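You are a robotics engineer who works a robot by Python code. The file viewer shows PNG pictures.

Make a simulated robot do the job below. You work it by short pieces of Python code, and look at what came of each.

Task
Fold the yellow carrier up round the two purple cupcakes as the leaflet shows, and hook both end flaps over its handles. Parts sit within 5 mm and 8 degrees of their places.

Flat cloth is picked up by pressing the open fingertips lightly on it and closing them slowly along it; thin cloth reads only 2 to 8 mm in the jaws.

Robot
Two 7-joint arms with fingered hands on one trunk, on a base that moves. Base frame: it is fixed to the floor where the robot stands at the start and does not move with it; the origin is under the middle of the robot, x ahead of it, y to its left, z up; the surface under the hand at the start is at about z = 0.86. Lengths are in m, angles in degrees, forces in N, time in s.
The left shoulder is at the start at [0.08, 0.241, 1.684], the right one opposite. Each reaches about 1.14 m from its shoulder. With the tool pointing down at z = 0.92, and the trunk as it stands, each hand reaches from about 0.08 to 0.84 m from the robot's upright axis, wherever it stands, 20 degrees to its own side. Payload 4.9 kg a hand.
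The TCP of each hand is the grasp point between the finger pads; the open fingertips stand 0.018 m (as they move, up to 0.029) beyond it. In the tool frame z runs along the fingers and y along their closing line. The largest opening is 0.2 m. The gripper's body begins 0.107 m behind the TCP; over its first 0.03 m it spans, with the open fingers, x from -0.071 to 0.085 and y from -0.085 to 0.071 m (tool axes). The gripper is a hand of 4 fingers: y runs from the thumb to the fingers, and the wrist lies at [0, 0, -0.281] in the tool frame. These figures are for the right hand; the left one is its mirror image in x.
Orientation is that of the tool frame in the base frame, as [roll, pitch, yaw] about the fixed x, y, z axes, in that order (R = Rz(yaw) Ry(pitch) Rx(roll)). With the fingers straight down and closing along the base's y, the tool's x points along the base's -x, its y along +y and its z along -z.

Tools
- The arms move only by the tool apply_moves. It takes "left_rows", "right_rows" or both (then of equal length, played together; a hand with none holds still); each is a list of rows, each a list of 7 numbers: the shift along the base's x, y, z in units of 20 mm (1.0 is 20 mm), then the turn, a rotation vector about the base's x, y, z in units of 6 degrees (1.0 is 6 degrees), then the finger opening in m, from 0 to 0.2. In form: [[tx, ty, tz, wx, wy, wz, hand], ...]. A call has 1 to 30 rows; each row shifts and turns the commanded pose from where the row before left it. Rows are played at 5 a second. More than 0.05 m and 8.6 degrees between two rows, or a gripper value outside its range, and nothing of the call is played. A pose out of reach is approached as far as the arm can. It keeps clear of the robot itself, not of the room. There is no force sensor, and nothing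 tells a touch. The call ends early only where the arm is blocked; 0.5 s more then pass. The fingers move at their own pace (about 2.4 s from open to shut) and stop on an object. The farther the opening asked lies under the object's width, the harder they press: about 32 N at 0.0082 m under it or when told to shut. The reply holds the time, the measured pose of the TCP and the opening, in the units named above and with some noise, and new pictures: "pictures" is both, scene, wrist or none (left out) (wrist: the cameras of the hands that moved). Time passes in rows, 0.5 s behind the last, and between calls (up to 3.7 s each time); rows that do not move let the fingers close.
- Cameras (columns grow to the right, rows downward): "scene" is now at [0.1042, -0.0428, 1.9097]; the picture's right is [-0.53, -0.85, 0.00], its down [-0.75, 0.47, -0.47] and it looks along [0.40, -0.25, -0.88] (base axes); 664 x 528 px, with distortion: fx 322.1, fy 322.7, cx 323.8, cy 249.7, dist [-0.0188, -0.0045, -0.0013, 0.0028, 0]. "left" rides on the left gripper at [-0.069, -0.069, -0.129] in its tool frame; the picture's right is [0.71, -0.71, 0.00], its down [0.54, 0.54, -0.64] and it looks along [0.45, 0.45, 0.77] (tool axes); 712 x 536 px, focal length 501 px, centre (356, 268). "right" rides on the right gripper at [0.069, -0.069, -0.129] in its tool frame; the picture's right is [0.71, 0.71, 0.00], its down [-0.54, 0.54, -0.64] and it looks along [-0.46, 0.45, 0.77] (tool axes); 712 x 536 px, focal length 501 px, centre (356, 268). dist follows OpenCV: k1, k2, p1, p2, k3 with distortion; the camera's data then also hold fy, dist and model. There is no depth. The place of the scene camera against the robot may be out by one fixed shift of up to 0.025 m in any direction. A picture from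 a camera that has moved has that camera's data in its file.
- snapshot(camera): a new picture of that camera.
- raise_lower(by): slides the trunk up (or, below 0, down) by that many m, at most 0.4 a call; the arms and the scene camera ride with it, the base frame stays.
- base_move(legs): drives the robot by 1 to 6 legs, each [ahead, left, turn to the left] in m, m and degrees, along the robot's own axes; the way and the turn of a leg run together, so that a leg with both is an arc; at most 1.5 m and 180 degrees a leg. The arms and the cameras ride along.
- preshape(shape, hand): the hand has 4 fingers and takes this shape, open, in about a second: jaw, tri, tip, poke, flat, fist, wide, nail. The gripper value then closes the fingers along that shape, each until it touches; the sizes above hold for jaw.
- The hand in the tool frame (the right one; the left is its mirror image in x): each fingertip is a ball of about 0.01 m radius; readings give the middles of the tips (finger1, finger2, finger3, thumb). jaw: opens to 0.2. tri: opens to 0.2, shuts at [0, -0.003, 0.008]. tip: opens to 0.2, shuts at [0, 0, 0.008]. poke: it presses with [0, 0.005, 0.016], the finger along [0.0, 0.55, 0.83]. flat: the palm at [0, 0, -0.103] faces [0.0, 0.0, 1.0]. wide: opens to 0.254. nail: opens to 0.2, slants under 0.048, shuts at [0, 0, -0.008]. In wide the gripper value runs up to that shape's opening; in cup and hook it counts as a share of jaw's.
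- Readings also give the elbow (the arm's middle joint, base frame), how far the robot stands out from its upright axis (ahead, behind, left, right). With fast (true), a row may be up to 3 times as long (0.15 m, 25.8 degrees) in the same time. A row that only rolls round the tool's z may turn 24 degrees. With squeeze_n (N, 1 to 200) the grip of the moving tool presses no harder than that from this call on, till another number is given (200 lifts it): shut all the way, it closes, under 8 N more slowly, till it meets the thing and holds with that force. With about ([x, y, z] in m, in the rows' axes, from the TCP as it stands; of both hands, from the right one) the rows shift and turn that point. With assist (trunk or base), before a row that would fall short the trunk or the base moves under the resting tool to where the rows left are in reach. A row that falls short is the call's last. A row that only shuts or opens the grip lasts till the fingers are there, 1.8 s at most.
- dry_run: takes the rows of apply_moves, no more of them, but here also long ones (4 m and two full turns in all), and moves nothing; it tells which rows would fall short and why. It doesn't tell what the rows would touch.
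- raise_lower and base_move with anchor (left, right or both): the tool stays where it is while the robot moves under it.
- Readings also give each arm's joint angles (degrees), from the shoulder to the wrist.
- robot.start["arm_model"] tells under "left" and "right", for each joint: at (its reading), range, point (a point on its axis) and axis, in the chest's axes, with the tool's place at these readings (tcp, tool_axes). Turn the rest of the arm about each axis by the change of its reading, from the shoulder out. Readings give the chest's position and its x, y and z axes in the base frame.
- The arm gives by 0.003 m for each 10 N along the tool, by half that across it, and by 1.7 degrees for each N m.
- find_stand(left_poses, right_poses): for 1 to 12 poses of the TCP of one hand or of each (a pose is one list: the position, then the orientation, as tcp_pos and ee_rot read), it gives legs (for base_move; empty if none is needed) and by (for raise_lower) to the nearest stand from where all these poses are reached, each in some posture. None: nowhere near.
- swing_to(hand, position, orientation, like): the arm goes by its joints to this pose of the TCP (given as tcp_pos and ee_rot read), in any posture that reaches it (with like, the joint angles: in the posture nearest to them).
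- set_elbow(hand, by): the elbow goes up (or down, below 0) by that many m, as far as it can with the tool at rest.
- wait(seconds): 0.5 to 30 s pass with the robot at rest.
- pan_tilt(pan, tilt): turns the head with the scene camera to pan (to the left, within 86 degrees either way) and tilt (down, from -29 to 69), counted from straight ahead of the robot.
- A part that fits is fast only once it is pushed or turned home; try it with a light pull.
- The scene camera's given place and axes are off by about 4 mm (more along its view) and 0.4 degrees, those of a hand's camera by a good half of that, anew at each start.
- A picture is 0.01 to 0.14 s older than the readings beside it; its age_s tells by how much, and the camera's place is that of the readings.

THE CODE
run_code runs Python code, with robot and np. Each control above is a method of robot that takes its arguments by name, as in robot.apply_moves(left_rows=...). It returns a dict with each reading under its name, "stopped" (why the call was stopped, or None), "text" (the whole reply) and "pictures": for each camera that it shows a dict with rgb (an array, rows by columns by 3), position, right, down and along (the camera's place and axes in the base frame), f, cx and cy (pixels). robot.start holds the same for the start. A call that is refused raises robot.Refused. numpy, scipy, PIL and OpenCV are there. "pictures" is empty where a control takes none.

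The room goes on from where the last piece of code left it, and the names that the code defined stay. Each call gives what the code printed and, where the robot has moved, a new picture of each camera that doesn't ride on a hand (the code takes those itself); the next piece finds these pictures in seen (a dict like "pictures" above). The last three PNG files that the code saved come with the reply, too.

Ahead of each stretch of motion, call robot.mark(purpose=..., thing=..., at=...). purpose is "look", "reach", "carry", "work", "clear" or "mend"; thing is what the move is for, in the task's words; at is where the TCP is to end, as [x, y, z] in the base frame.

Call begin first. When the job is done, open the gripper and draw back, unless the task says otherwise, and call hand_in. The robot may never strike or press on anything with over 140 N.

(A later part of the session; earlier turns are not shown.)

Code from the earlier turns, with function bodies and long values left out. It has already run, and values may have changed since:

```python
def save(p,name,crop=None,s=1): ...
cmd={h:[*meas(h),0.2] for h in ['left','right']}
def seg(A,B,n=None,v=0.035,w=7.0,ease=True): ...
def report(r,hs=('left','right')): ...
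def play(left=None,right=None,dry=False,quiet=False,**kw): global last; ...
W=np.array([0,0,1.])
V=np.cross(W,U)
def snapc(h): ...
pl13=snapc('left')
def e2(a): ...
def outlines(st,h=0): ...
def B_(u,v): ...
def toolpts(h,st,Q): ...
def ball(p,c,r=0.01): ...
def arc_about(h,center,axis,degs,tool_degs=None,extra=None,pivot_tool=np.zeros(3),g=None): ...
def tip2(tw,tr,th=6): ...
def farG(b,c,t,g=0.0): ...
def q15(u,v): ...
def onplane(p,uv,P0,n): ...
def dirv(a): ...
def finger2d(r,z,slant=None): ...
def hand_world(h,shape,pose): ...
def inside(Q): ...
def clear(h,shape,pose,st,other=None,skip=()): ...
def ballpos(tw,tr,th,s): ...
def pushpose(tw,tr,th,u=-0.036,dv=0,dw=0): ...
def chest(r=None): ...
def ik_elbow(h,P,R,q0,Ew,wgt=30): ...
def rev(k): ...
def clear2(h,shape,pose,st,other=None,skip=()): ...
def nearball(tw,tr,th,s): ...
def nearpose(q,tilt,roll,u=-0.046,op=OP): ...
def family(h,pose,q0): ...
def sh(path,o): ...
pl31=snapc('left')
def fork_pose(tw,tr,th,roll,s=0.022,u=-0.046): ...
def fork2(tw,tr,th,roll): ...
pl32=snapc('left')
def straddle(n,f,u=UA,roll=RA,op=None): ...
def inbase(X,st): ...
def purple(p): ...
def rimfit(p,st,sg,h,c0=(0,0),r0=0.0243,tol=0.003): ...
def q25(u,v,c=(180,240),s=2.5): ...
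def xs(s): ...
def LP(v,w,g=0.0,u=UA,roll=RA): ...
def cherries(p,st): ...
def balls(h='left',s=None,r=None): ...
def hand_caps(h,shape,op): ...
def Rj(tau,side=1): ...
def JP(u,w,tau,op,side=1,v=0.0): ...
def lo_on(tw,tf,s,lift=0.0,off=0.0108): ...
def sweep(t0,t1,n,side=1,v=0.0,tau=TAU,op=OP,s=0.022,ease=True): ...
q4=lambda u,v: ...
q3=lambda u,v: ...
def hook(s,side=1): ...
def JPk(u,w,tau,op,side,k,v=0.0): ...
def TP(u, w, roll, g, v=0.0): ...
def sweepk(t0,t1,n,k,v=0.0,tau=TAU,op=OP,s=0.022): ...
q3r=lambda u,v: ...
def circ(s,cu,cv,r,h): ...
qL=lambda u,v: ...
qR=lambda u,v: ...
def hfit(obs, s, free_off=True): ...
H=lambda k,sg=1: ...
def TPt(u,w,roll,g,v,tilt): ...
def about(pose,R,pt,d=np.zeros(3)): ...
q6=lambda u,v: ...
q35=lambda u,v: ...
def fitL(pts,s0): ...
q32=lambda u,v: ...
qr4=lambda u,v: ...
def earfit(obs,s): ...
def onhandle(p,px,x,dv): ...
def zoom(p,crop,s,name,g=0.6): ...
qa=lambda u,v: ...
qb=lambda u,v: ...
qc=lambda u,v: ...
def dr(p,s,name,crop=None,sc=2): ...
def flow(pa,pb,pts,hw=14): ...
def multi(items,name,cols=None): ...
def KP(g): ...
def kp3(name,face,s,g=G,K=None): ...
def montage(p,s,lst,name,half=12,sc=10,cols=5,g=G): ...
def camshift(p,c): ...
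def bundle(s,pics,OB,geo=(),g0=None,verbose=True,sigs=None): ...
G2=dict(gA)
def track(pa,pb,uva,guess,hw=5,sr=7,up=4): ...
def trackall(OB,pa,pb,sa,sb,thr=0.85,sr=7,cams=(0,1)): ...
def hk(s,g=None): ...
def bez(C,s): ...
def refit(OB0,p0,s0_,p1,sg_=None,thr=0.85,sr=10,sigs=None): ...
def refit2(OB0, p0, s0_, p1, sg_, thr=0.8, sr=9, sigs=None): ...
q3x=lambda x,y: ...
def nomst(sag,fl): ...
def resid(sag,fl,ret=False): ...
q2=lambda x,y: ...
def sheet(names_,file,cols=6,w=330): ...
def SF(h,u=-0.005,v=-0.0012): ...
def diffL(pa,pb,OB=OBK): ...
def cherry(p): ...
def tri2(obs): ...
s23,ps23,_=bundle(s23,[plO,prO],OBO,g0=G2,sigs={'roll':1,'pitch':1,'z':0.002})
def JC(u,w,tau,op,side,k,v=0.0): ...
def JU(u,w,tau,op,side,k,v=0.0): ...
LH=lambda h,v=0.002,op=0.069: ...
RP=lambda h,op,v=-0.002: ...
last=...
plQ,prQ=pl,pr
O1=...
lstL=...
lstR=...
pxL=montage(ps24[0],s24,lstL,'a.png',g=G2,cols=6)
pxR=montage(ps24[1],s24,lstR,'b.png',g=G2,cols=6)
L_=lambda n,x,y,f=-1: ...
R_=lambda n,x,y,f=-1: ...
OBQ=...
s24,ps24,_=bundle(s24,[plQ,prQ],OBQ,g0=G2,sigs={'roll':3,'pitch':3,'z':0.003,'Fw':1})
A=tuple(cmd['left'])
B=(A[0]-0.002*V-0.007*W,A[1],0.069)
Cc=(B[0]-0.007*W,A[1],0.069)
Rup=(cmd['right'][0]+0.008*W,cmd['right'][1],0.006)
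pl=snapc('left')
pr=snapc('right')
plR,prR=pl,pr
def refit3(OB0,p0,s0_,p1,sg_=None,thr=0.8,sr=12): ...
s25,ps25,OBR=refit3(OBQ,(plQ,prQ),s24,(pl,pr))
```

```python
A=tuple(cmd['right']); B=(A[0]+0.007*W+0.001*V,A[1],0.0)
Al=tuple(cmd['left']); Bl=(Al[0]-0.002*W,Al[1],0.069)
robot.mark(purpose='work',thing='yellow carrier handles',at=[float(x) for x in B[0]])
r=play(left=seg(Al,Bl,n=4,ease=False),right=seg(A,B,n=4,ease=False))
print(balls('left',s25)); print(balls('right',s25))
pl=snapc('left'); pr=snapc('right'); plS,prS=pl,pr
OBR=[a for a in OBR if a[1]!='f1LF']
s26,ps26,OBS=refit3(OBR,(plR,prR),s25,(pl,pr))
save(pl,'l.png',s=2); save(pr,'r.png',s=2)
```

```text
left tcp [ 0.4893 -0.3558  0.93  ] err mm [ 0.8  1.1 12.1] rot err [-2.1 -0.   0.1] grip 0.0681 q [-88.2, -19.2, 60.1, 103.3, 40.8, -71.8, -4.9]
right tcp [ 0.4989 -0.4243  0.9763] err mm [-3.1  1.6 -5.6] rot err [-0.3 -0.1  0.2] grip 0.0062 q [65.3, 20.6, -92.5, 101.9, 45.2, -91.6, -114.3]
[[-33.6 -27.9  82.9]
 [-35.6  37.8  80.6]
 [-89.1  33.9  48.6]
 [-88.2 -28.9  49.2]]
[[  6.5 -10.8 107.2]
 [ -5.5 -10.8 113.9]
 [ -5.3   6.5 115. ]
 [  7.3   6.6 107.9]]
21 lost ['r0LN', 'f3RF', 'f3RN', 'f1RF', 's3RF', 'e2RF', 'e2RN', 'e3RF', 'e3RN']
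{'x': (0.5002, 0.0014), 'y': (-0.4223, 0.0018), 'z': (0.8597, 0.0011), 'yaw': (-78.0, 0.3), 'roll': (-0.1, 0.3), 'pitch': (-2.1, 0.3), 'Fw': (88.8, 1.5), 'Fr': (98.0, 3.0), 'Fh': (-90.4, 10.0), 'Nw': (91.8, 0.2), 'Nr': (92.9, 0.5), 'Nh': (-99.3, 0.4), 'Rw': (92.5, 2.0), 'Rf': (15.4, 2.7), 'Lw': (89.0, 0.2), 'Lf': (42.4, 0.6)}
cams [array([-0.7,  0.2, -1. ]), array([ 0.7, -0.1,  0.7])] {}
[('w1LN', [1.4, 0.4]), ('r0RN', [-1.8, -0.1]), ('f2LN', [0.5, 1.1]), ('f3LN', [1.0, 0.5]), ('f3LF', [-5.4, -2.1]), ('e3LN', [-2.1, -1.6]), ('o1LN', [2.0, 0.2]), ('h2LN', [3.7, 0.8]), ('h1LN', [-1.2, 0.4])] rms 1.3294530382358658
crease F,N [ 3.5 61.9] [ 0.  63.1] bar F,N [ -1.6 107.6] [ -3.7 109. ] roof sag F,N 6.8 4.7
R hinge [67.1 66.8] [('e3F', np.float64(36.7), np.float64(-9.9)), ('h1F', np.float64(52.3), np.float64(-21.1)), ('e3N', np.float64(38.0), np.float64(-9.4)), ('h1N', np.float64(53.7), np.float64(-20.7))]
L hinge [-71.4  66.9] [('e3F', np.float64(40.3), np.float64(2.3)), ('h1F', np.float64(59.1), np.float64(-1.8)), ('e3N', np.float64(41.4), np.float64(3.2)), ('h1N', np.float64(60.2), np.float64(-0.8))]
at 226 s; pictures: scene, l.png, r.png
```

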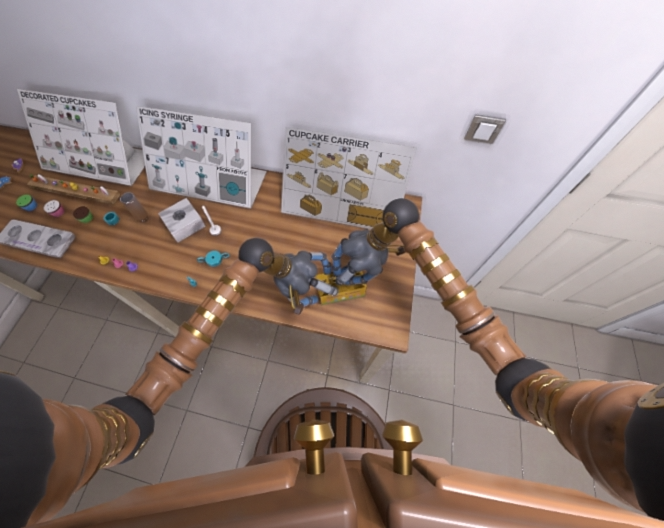

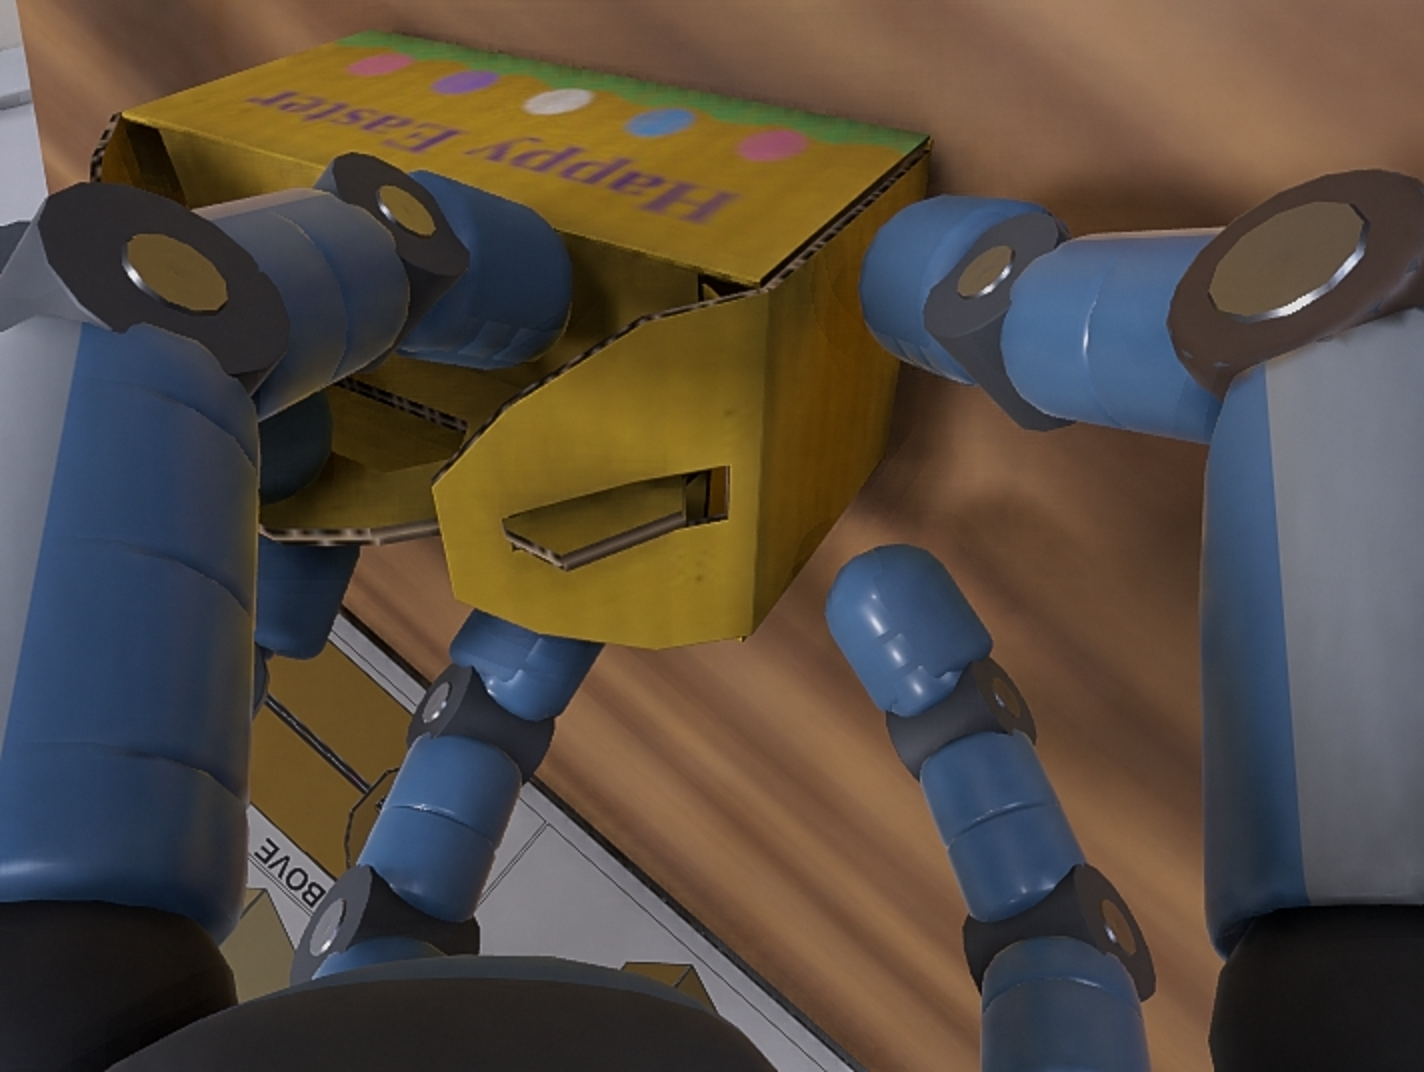

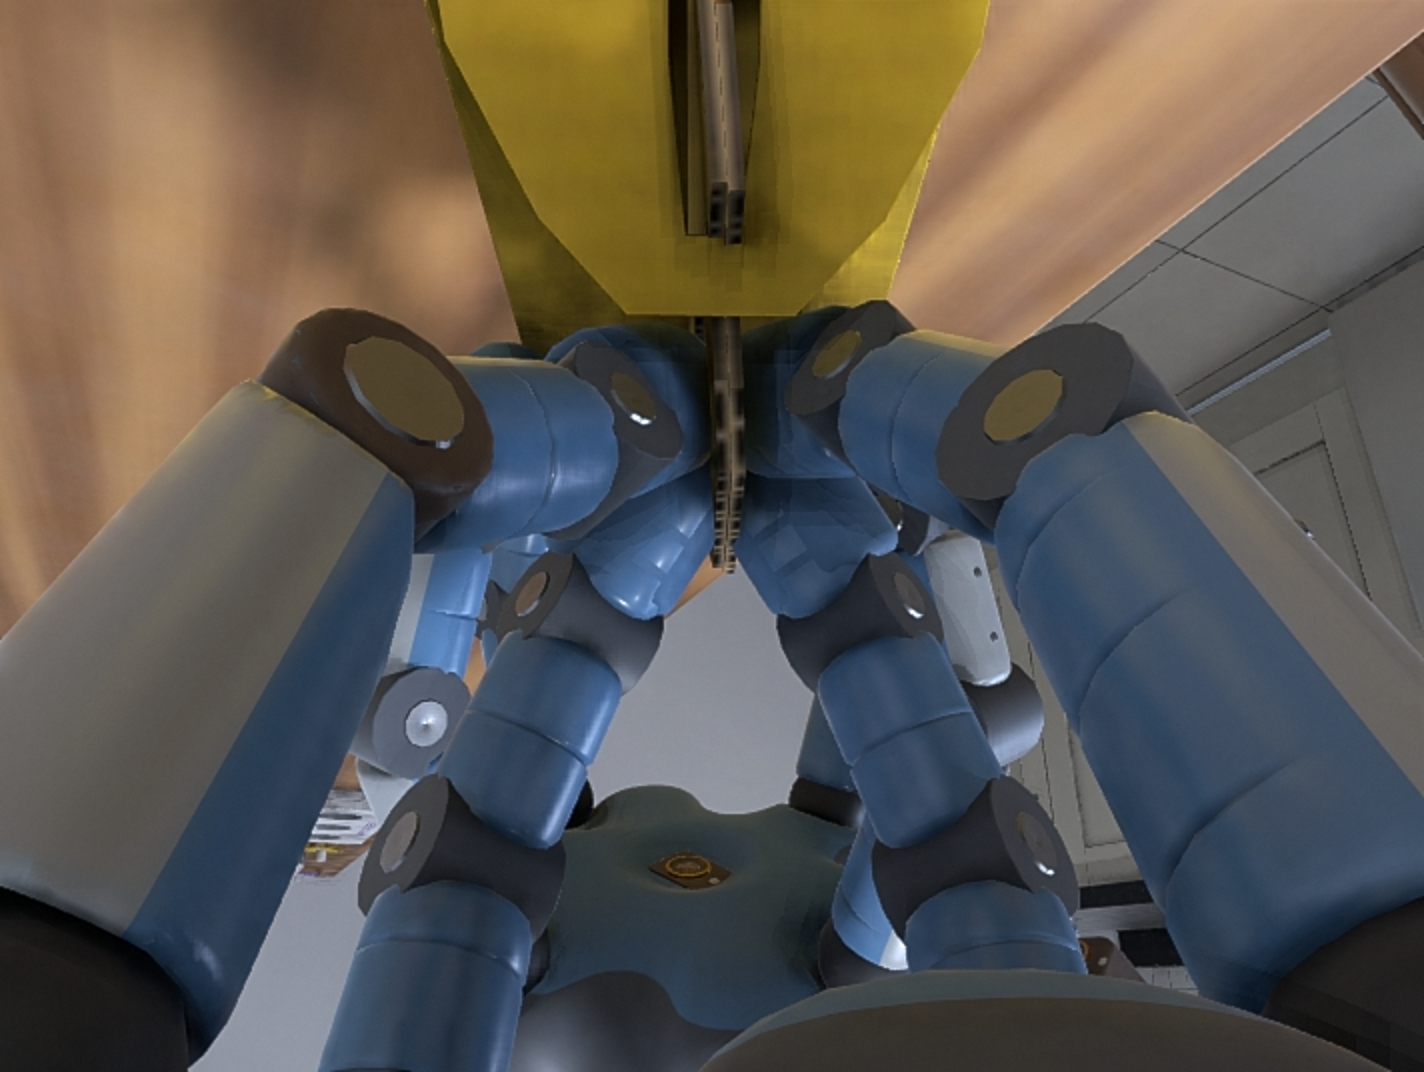

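```python
Al=tuple(cmd['left']); Bl=(Al[0]-0.002*V,Al[1],0.064)
r=play(left=seg(Al,Bl,n=3,ease=False)+[Bl]*7)
report(last); print(balls('left',s26)); print(balls('right',s26))
pl=snapc('left'); pr=snapc('right'); plT,prT=pl,pr
OBSL=[a for a in OBS if a[0]==0 and a[1] not in('f3LF','h2LN')]
def relL(OB0,p0,s0_,p1,sg_=None,sr=10,fix={}):
    # left camera only; the same points in both pictures, so that the change is measured cleanly
    sg_=s0_ if sg_ is None else sg_
    o=trackall(OB0,(p0,),(p1,),s0_,sg_,thr=0.8,sr=sr,cams=(0,)); nm=[a[1] for a in o]
    sig={'roll':3,'pitch':3,'z':0.003}
    a,_,_=bundle(s0_,[p0],[a for a in OB0 if a[0]==0 and a[1] in nm],g0=G2,sigs=sig,verbose=False); b,pb,_=bundle(sg_,[p1],o,g0=G2,sigs=sig,verbose=False)
    print(len(o),'before',a[3:6].round(1),a[9:12].round(1),a[14:].round(1),'after',(b[:3]*1000).round(1),b[3:6].round(1),b[9:12].round(1),b[14:].round(1)); return b,o
OBQL=[a for a in OBQ if a[0]==0 and a[1] not in('f3LF','f1LF','h2LN')]
for p,s_ in ((plR,s25),(plS,s26),(plT,s26)): b,o=relL(OBQL,plQ,s24,p,s_)
s27=b; OBT=o
multi([(prQ,(320,0,420,170),5),(prS,(320,0,420,170),5),(prT,(320,0,420,170),5)],'a.png')
save(pl,'l.png',s=2)
```

```text
left tcp [ 0.4881 -0.3552  0.9296] err mm [ 1.6  2.2 11.7] rot err [-2.1 -0.3  0.2] grip 0.0675 q [-88.0, -19.3, 59.5, 103.4, 40.6, -71.3, -4.5]
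left tcp [ 0.4881 -0.3552  0.9296] err mm [ 1.6  2.2 11.7] rot err [-2.1 -0.3  0.2] grip 0.0675 q [-88.0, -19.3, 59.5, 103.4, 40.6, -71.3, -4.5]
right tcp [ 0.4975 -0.4236  0.9772] err mm [-4.5  2.3 -4.7] rot err [-0.3  0.   0.2] grip 0.0062 q [65.3, 20.6, -92.4, 102.0, 45.3, -91.6, -114.2]
[[-33.6 -28.5  84.6]
 [-34.5  37.1  81.1]
 [-85.7  27.4  54.2]
 [-85.5 -25.5  53.9]]
[[  7.5 -12.9 106.7]
 [ -4.2 -12.8 113.8]
 [ -3.8   4.6 114.8]
 [  8.6   4.4 107.4]]
17 before [-79.5  -1.7   0.2] [ 91.8  94.3 -99.8] [88.6 43.4] after [ 500.5 -421.7  859.4] [-78.4   0.   -0.2] [ 91.8  94.3 -99.8] [88.7 43.5]
16 before [-79.5  -1.7   0.1] [ 91.8  94.1 -99.9] [88.7 43.4] after [ 502.2 -422.4  861.1] [-77.8   0.2  -2.1] [ 91.8  93.8 -99.2] [88.8 43.1]
16 before [-79.5  -1.7   0.1] [ 91.8  94.1 -99.9] [88.7 43.4] after [ 500.7 -423.4  861.4] [-78.1   0.2  -2.8] [ 91.7  93.6 -98.9] [88.9 42.7]
at 228 s; pictures: scene, a.png, l.png
```

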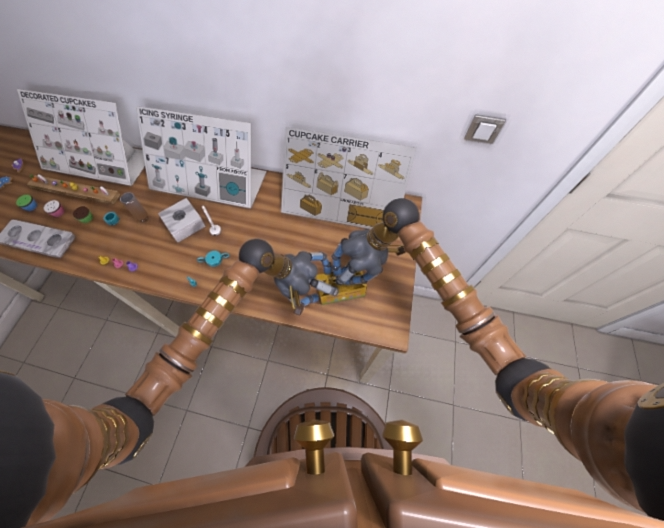

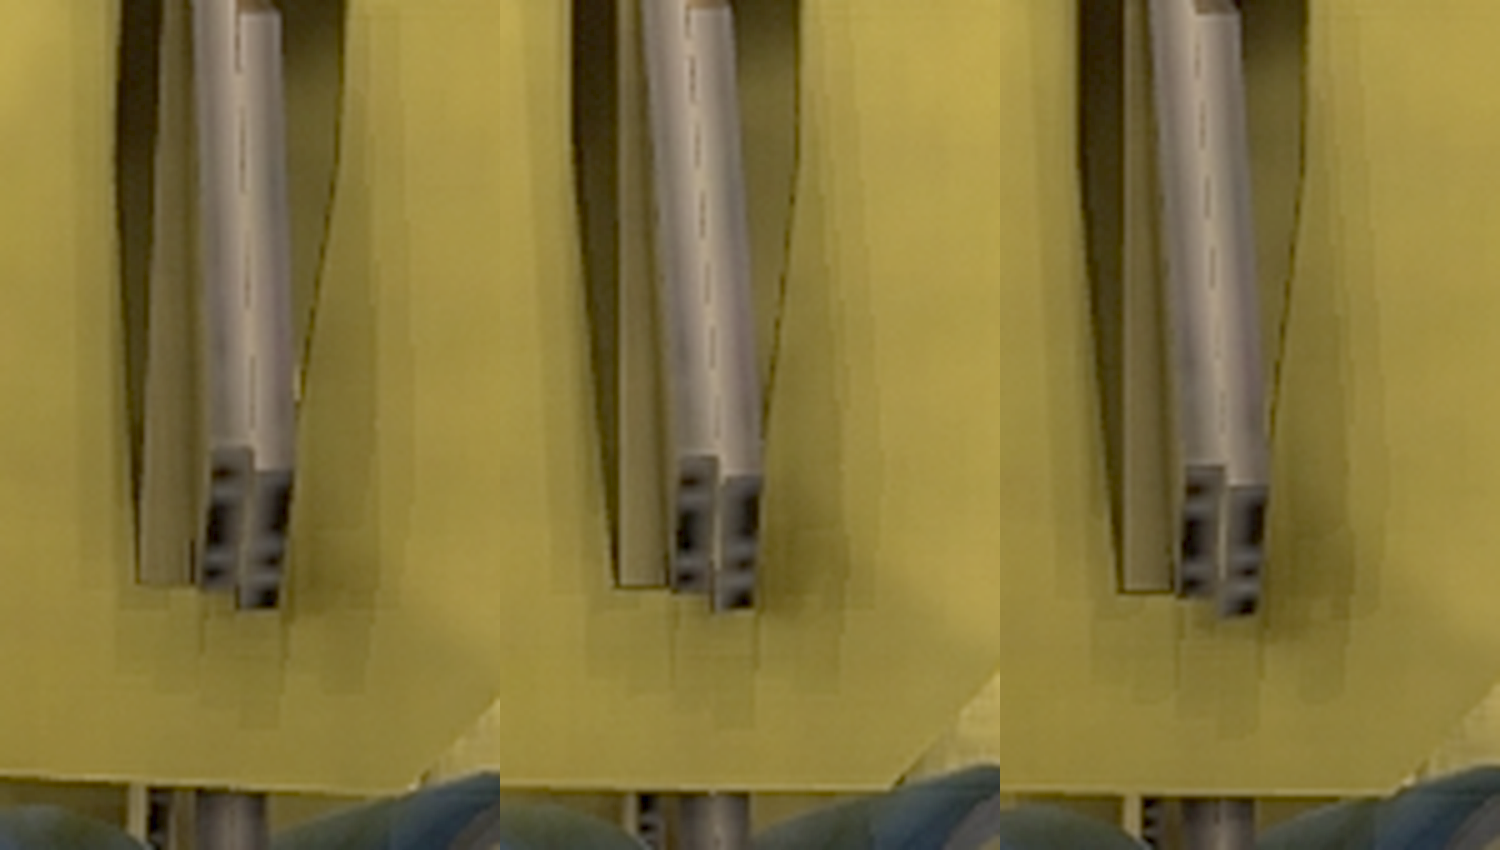

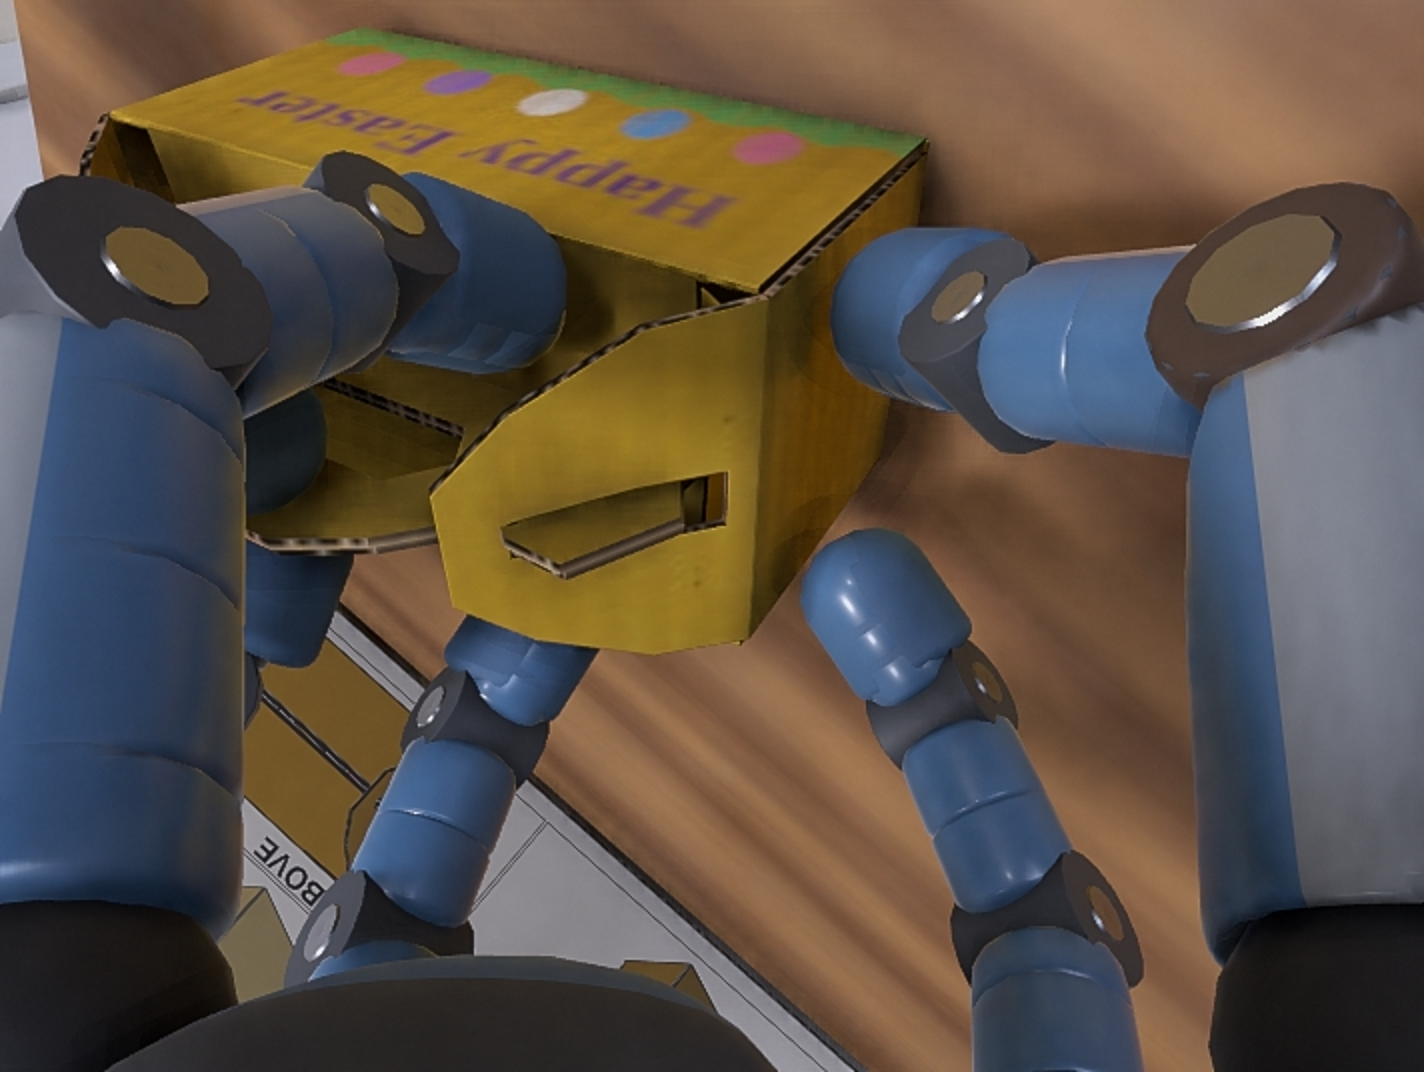

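```python
multi([(pl32,(290,230,440,340),6),(pl13,(190,30,300,140),6),(pl13,(440,230,560,320),6),(pl31,(380,140,500,260),6)],'f.png',cols=2)
```

```text
at 228 s; pictures: f.png
```

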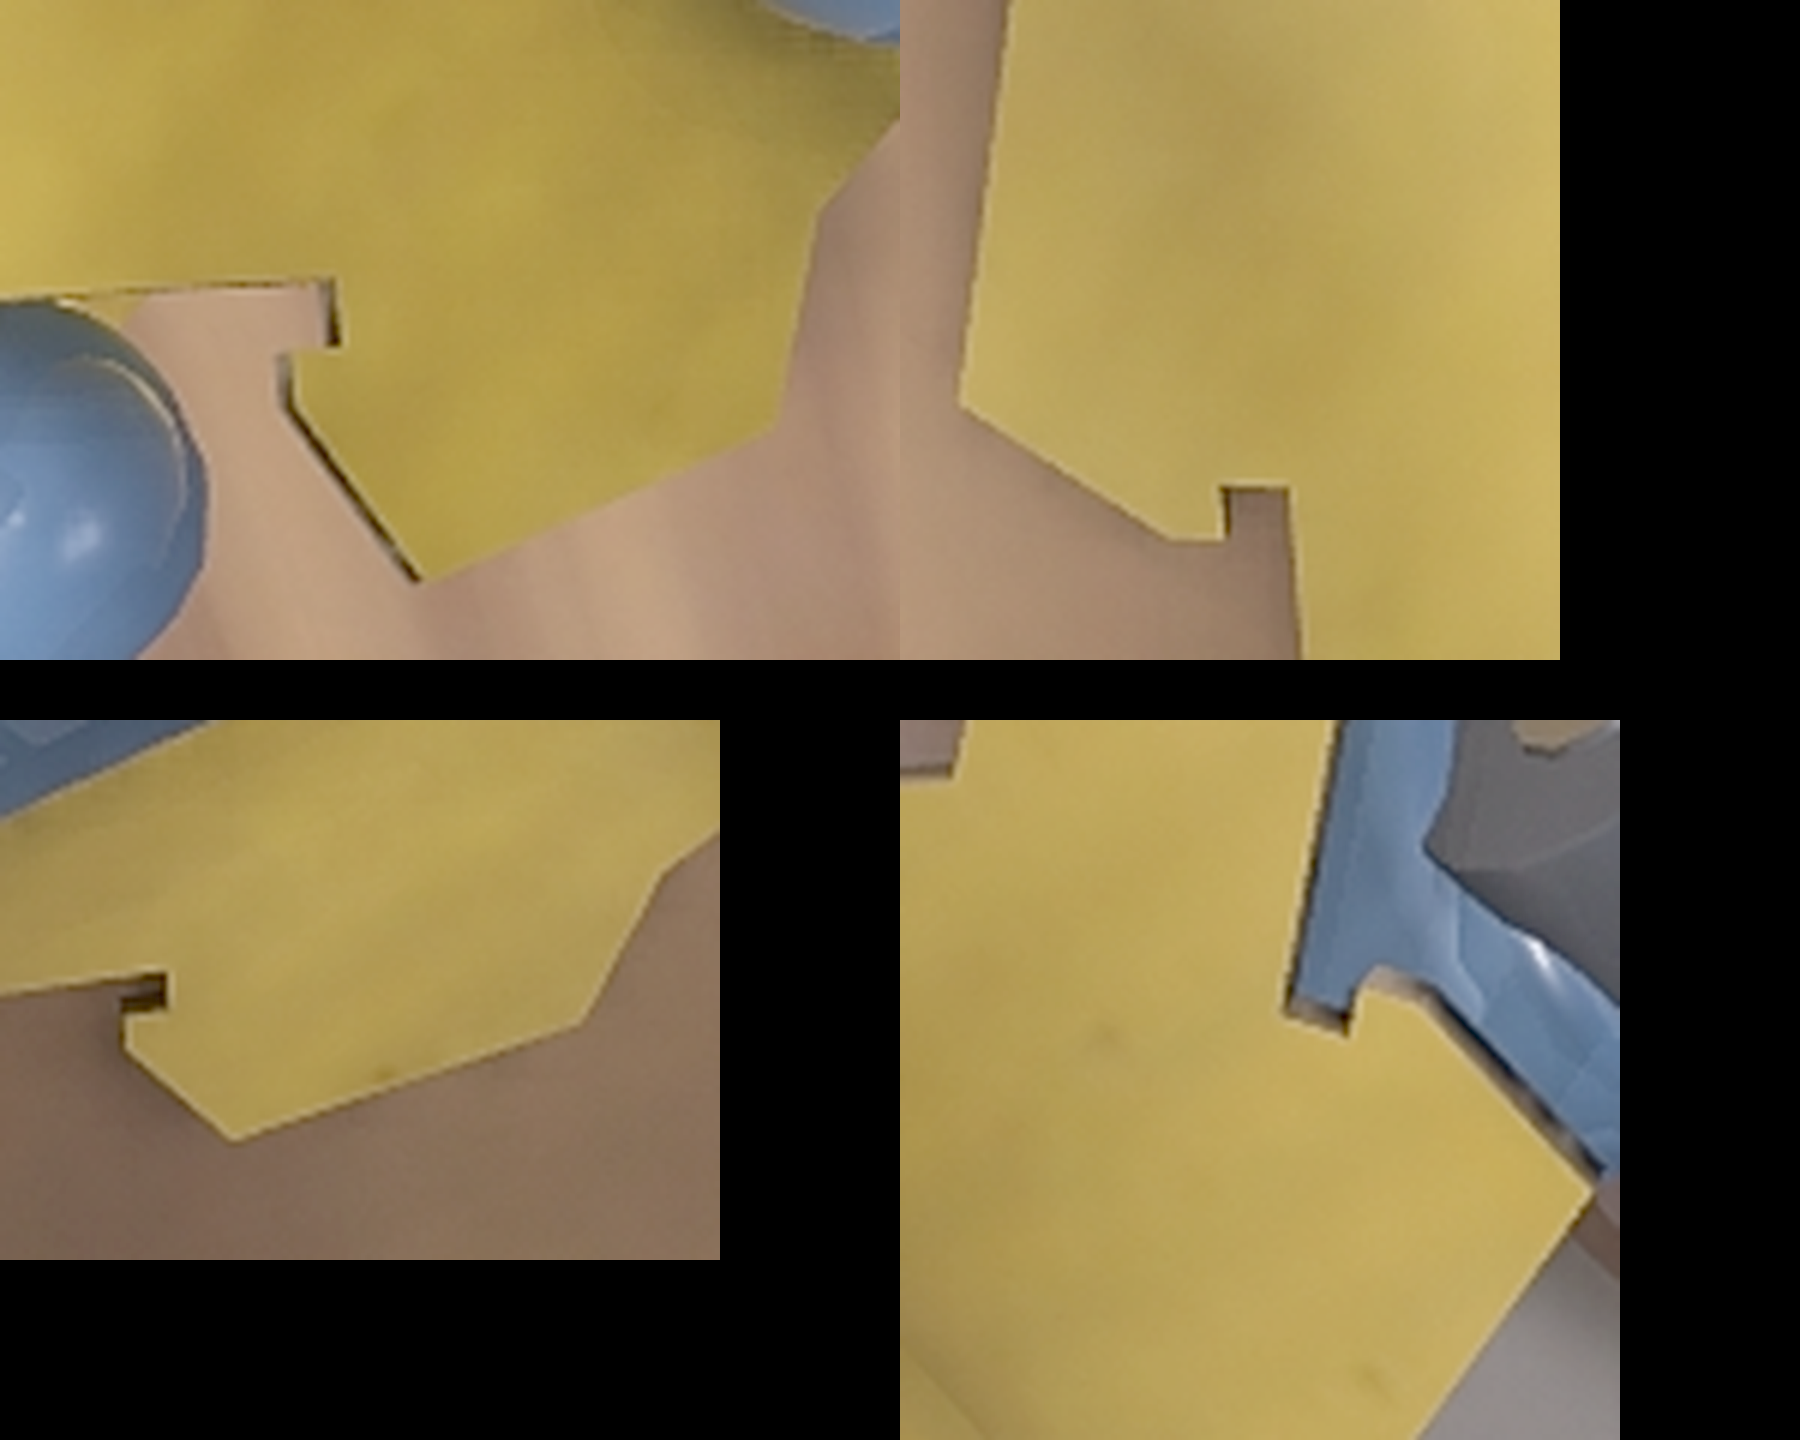

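```python
A=tuple(cmd['right']); B=(A[0]-0.0068*W,A[1],0.0); Cc=(B[0]+0.003*V,A[1],0.0)
Al=tuple(cmd['left']); Bl=(Al[0]+0.003*W,Al[1],0.068)
robot.mark(purpose='work',thing='yellow carrier handles',at=[float(x) for x in Cc[0]])
r=play(left=seg(Al,Bl,n=3,ease=False),right=seg(A,B,n=3,ease=False)+seg(B,Cc,n=3,ease=False))
print(balls('left',s25)); print(balls('right',s25))
pl=snapc('left'); pr=snapc('right'); plU,prU=pl,pr
s28,OBU=relL(OBQL,plQ,s24,pl,s25)
multi([(prQ,(320,0,420,170),5),(prT,(320,0,420,170),5),(prU,(320,0,420,170),5)],'a.png')
save(pl,'l.png',s=2)
```

```text
left tcp [ 0.4891 -0.3568  0.9297] err mm [2.6 0.6 8.8] rot err [-1.8 -0.2  0.5] grip 0.0689 q [-88.0, -19.1, 59.8, 103.5, 40.1, -71.8, -4.2]
right tcp [ 0.5017 -0.4246  0.9751] err mm [-3.2  0.6  0. ] rot err [-0.1  0.1  0.3] grip 0.0065 q [64.4, 20.9, -91.6, 101.2, 45.8, -91.2, -114.6]
[[-31.6 -26.3  80.9]
 [-35.1  35.9  81.2]
 [-87.3  31.4  48.5]
 [-86.5 -29.3  48.2]]
[[  7.   -7.2 106.6]
 [ -3.8  -8.6 113.4]
 [ -4.2   7.6 114.3]
 [  8.1   9.2 106.7]]
13 before [-79.5  -1.7   0.1] [  91.9   94.4 -100.2] [88.7 43.5] after [ 503.7 -422.9  860.5] [-76.1   0.1  -1.4] [ 91.8  94.  -99.6] [88.8 43.3]
at 230 s; pictures: scene, a.png, l.png
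```

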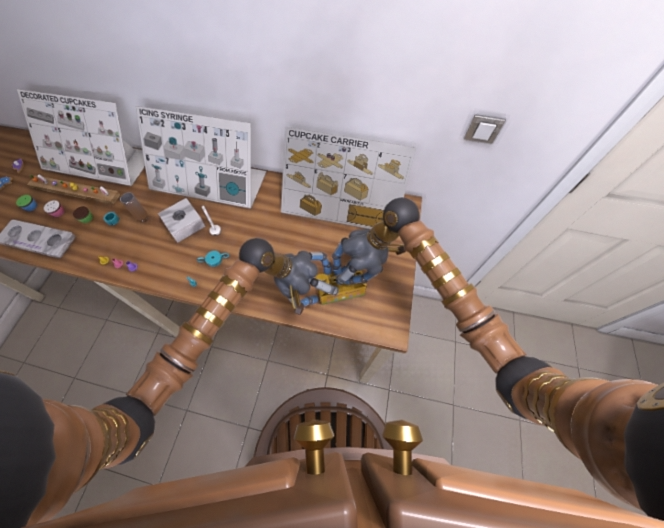

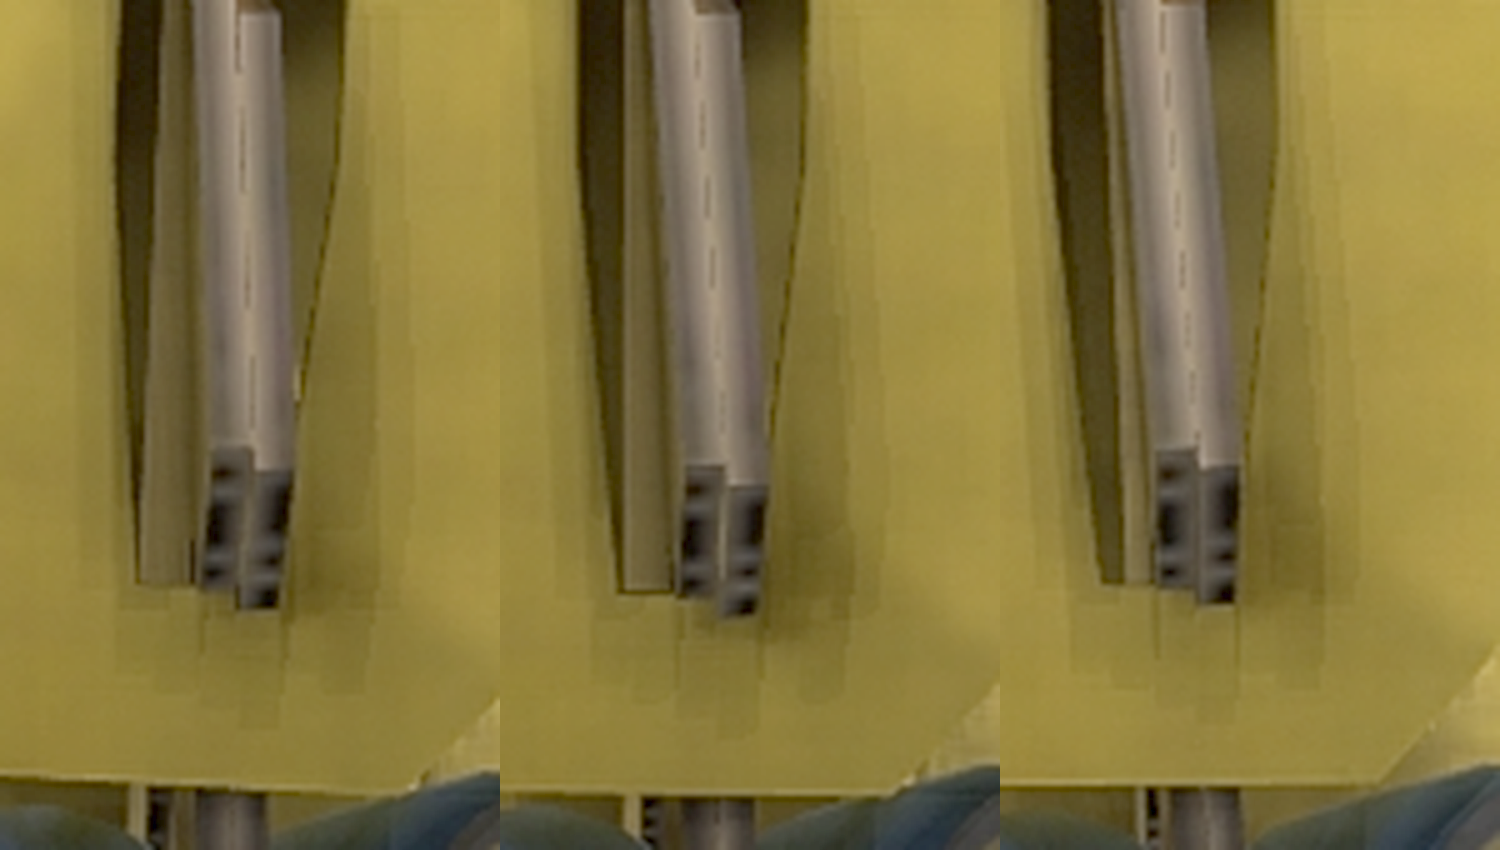

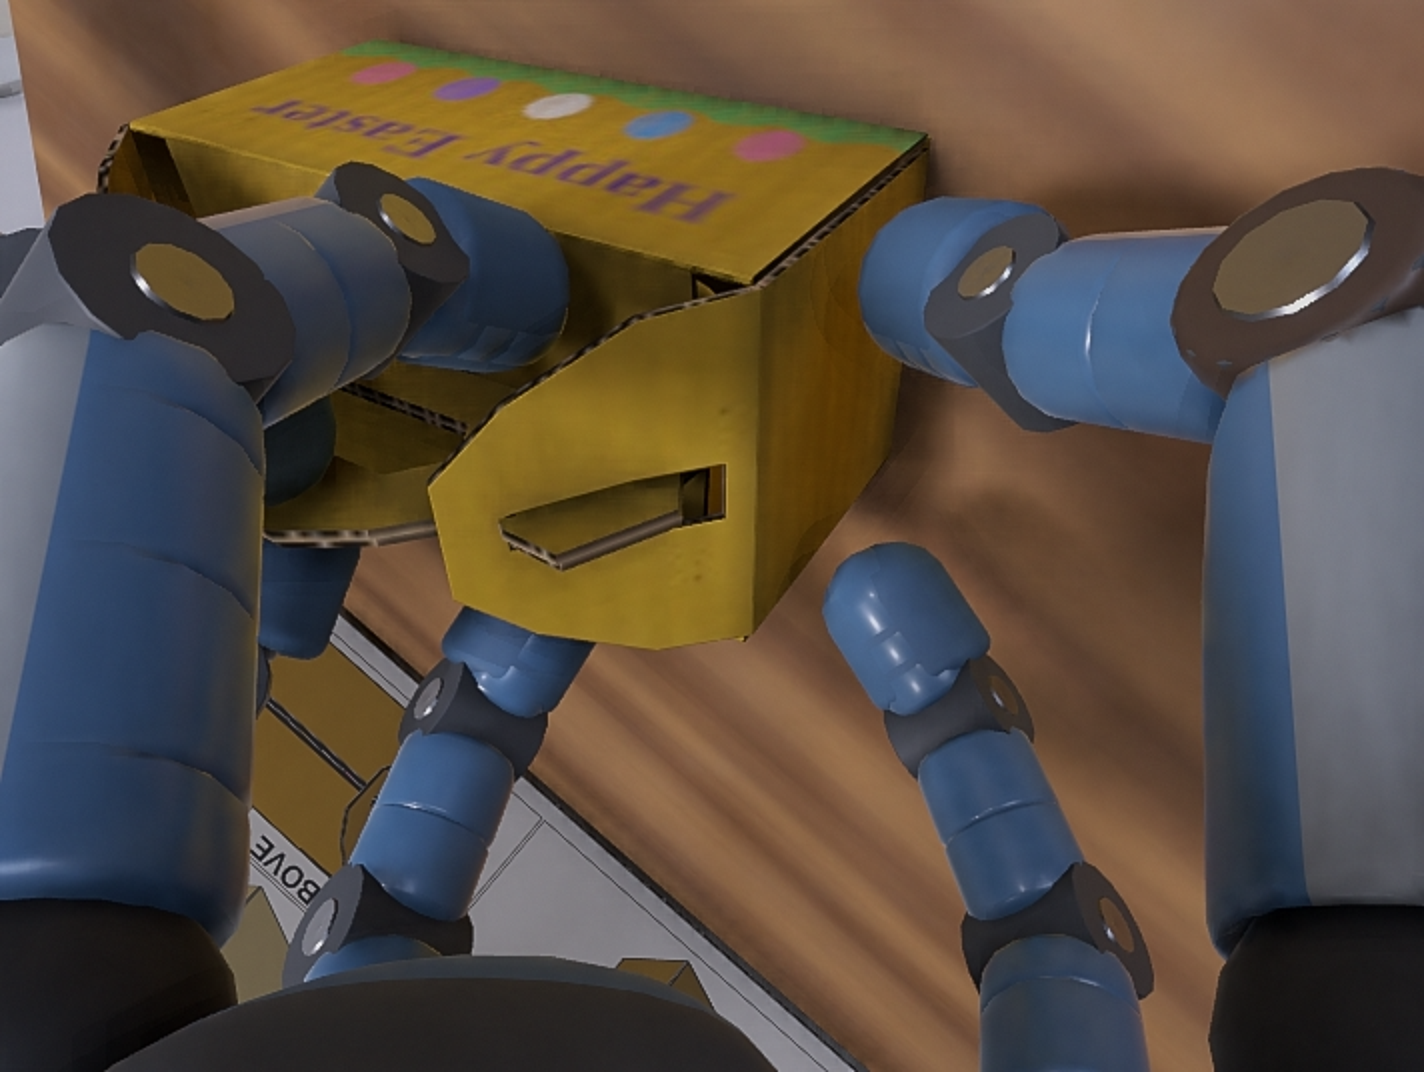

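```python
A=tuple(cmd['right']); B=(A[0]-0.0028*W,A[1],0.0); Cc=(B[0]+0.0025*V,A[1],0.0)
r=play(right=seg(A,B,n=2,ease=False)+[B]*2+seg(B,Cc,n=3,ease=False))
report(last); print(balls('left',s28)); print(balls('right',s28))
pl=snapc('left'); pr=snapc('right'); plV,prV=pl,pr
sg=s28.copy(); sg[5]=0; sg[2]=0.859
s29,OBV=relL(OBQL,plQ,s24,pl,sg)
multi([(prQ,(320,0,420,170),5),(prU,(320,0,420,170),5),(prV,(320,0,420,170),5)],'a.png')
save(pl,'l.png',s=2)
```

```text
right tcp [ 0.5032 -0.4247  0.9733] err mm [-4.1 -0.   1. ] rot err [0.1 0.5 0.3] grip 0.0066 q [63.4, 21.2, -90.8, 100.4, 46.3, -91.0, -114.7]
left tcp [ 0.4899 -0.3576  0.93  ] err mm [ 3.4 -0.2  9.1] rot err [-1.7 -0.5  1. ] grip 0.0689 q [-87.9, -19.0, 59.5, 103.5, 39.6, -71.4, -3.7]
right tcp [ 0.5032 -0.4247  0.9733] err mm [-4.1 -0.   1. ] rot err [0.1 0.5 0.3] grip 0.0066 q [63.4, 21.2, -90.8, 100.4, 46.3, -91.0, -114.7]
[[-34.4 -28.1  80.3]
 [-35.3  33.7  78.5]
 [-86.7  32.   48.5]
 [-88.2 -28.7  48.2]]
[[  6.5  -9.7 102.8]
 [ -4.2 -10.6 109.8]
 [ -3.8   5.7 110.6]
 [  8.2   6.5 103.2]]
11 before [-79.7  -1.7   0.2] [  92.2   94.1 -100.7] [88.7 43.1] after [ 503.5 -420.4  859.1] [-76.   -0.1  -0. ] [ 92.2  94.3 -99.6] [88.9 42.3]
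at 232 s; pictures: scene, a.png, l.png
```

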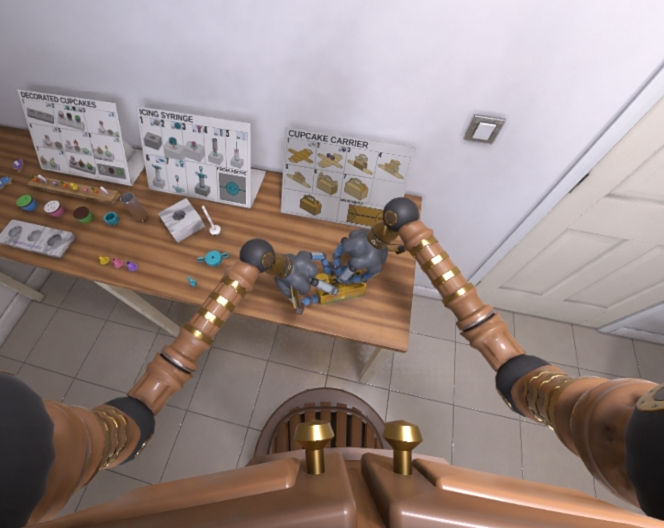

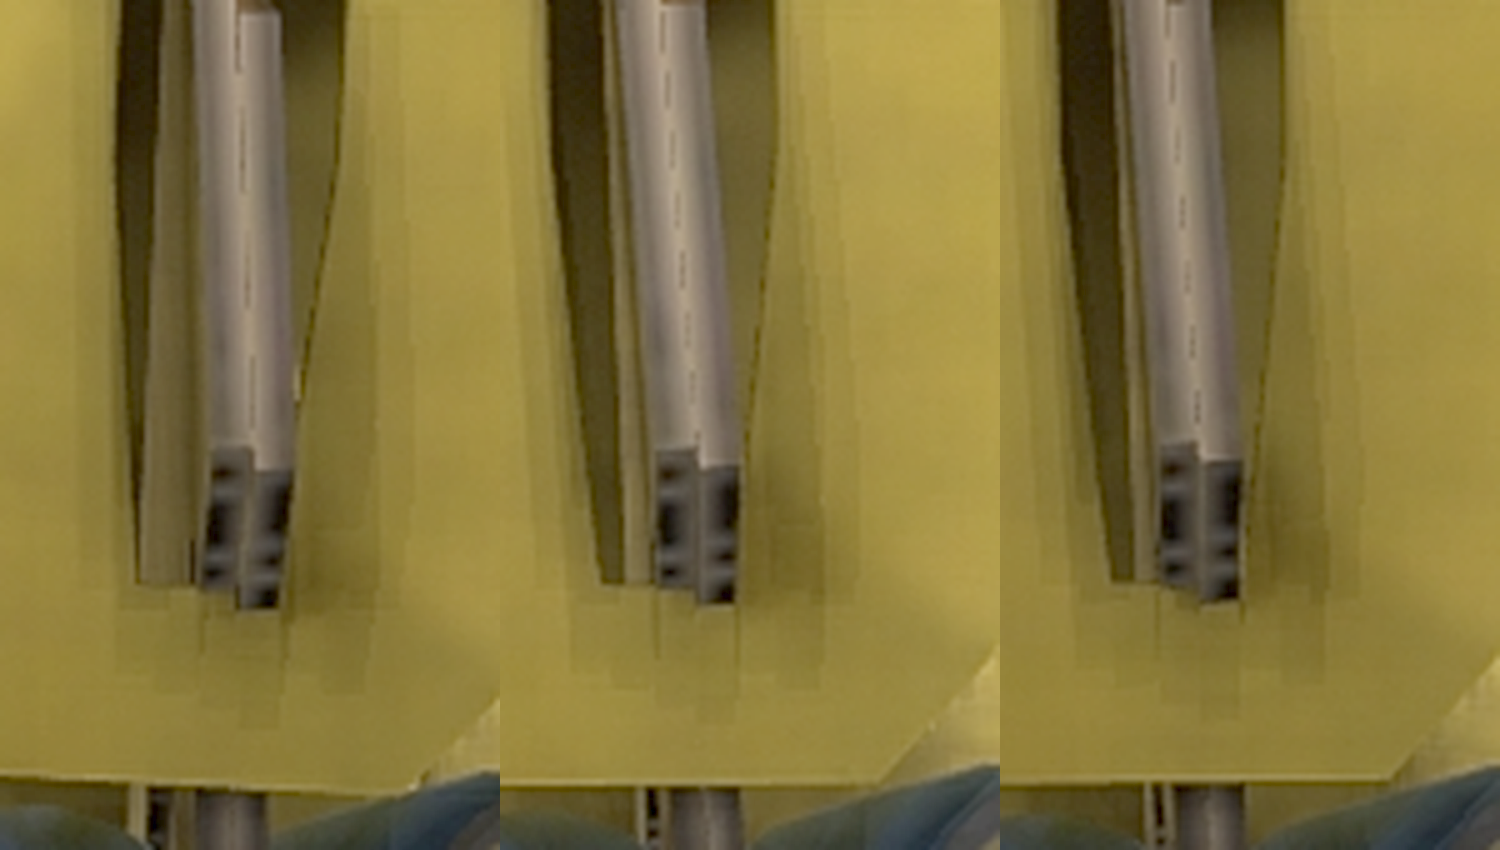

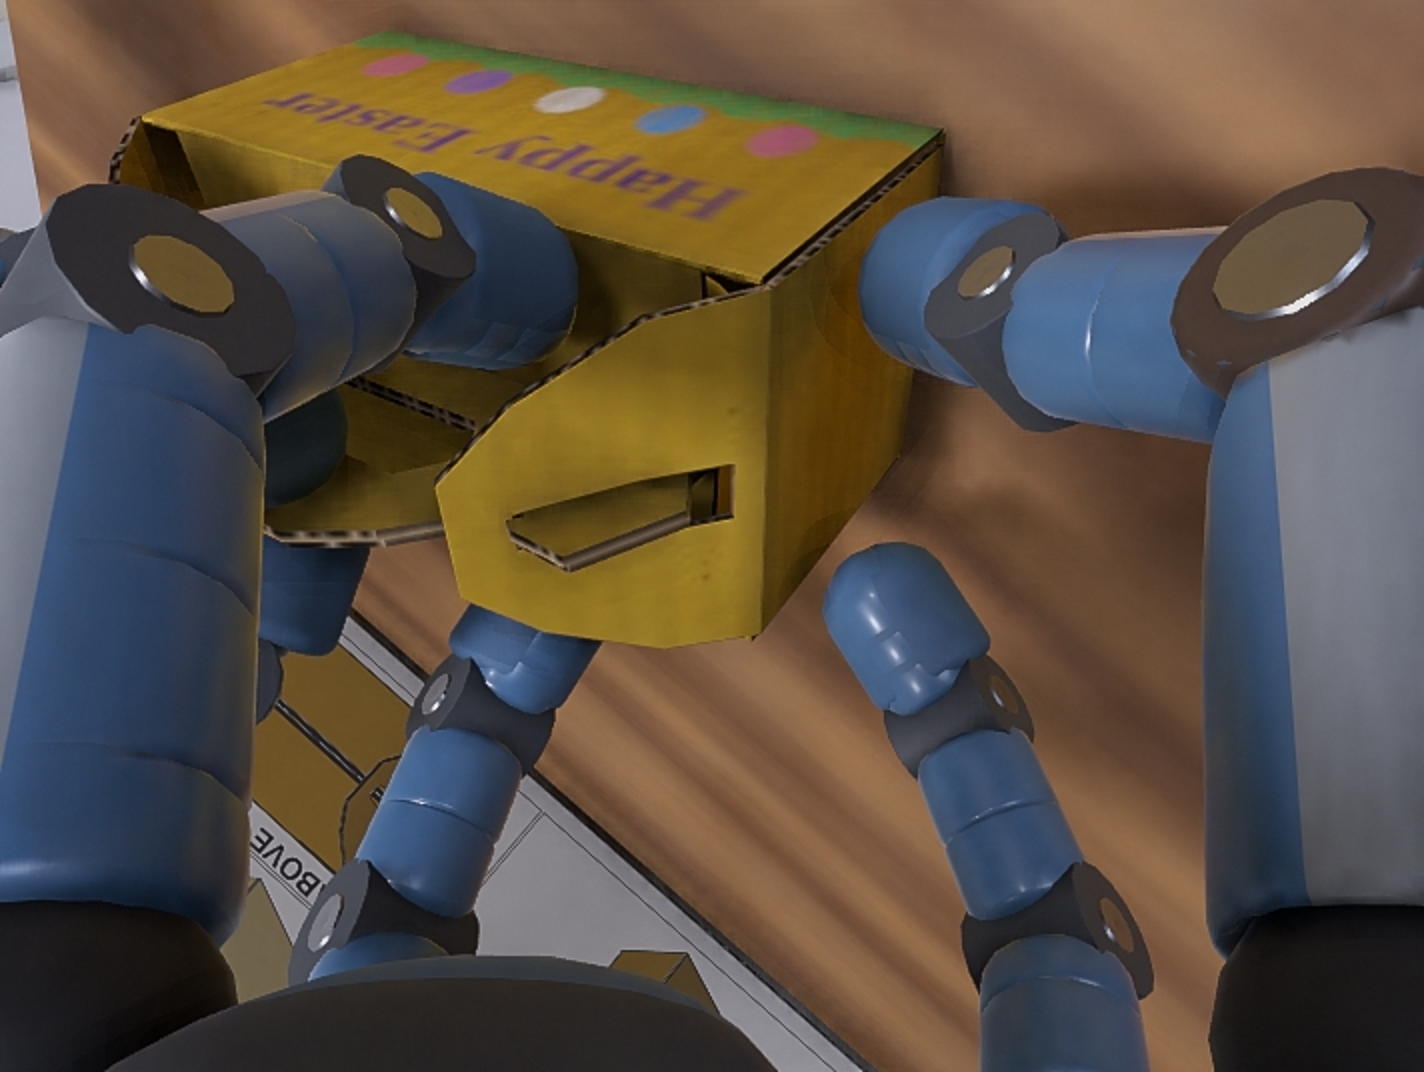

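```python
A=tuple(cmd['right']); B=(A[0]-0.004*W,A[1],0.0)
r=play(right=seg(A,B,n=6,ease=False)+[B]*1)
report(last); print(balls('left',s29)); print(balls('right',s29))
pl=snapc('left'); pr=snapc('right'); plW,prW=pl,pr
s30,OBW=relL(OBQL,plQ,s24,pl,s29)
multi([(prQ,(320,0,420,170),5),(prV,(320,0,420,170),5),(prW,(320,0,420,170),5)],'a.png')
save(pl,'l.png',s=2)
```

```text
right tcp [ 0.5028 -0.4247  0.9736] err mm [-4.5 -0.   5.3] rot err [0.2 0.3 0.4] grip 0.0066 q [63.3, 21.2, -90.6, 100.2, 46.4, -90.7, -114.9]
left tcp [ 0.4899 -0.3563  0.93  ] err mm [3.4 1.1 9.1] rot err [-1.7 -0.6  1. ] grip 0.0684 q [-87.8, -19.1, 59.4, 103.5, 39.5, -71.2, -3.5]
right tcp [ 0.5028 -0.4247  0.9736] err mm [-4.5 -0.   5.3] rot err [0.2 0.3 0.4] grip 0.0066 q [63.3, 21.2, -90.6, 100.2, 46.4, -90.7, -114.9]
[[-35.2 -28.5  80.6]
 [-35.3  33.   80.1]
 [-86.6  31.8  48.1]
 [-88.1 -28.9  47.3]]
[[  6.4 -11.  104.5]
 [ -4.4 -11.9 111.3]
 [ -4.1   4.4 112.2]
 [  8.1   5.3 105.1]]
15 before [-79.5  -1.7   0.2] [  91.9   94.5 -100. ] [88.6 43.4] after [ 504.7 -418.9  859.2] [-75.4   0.1  -0.1] [ 91.8  94.5 -98.8] [88.7 43. ]
at 233 s; pictures: scene, a.png, l.png
```

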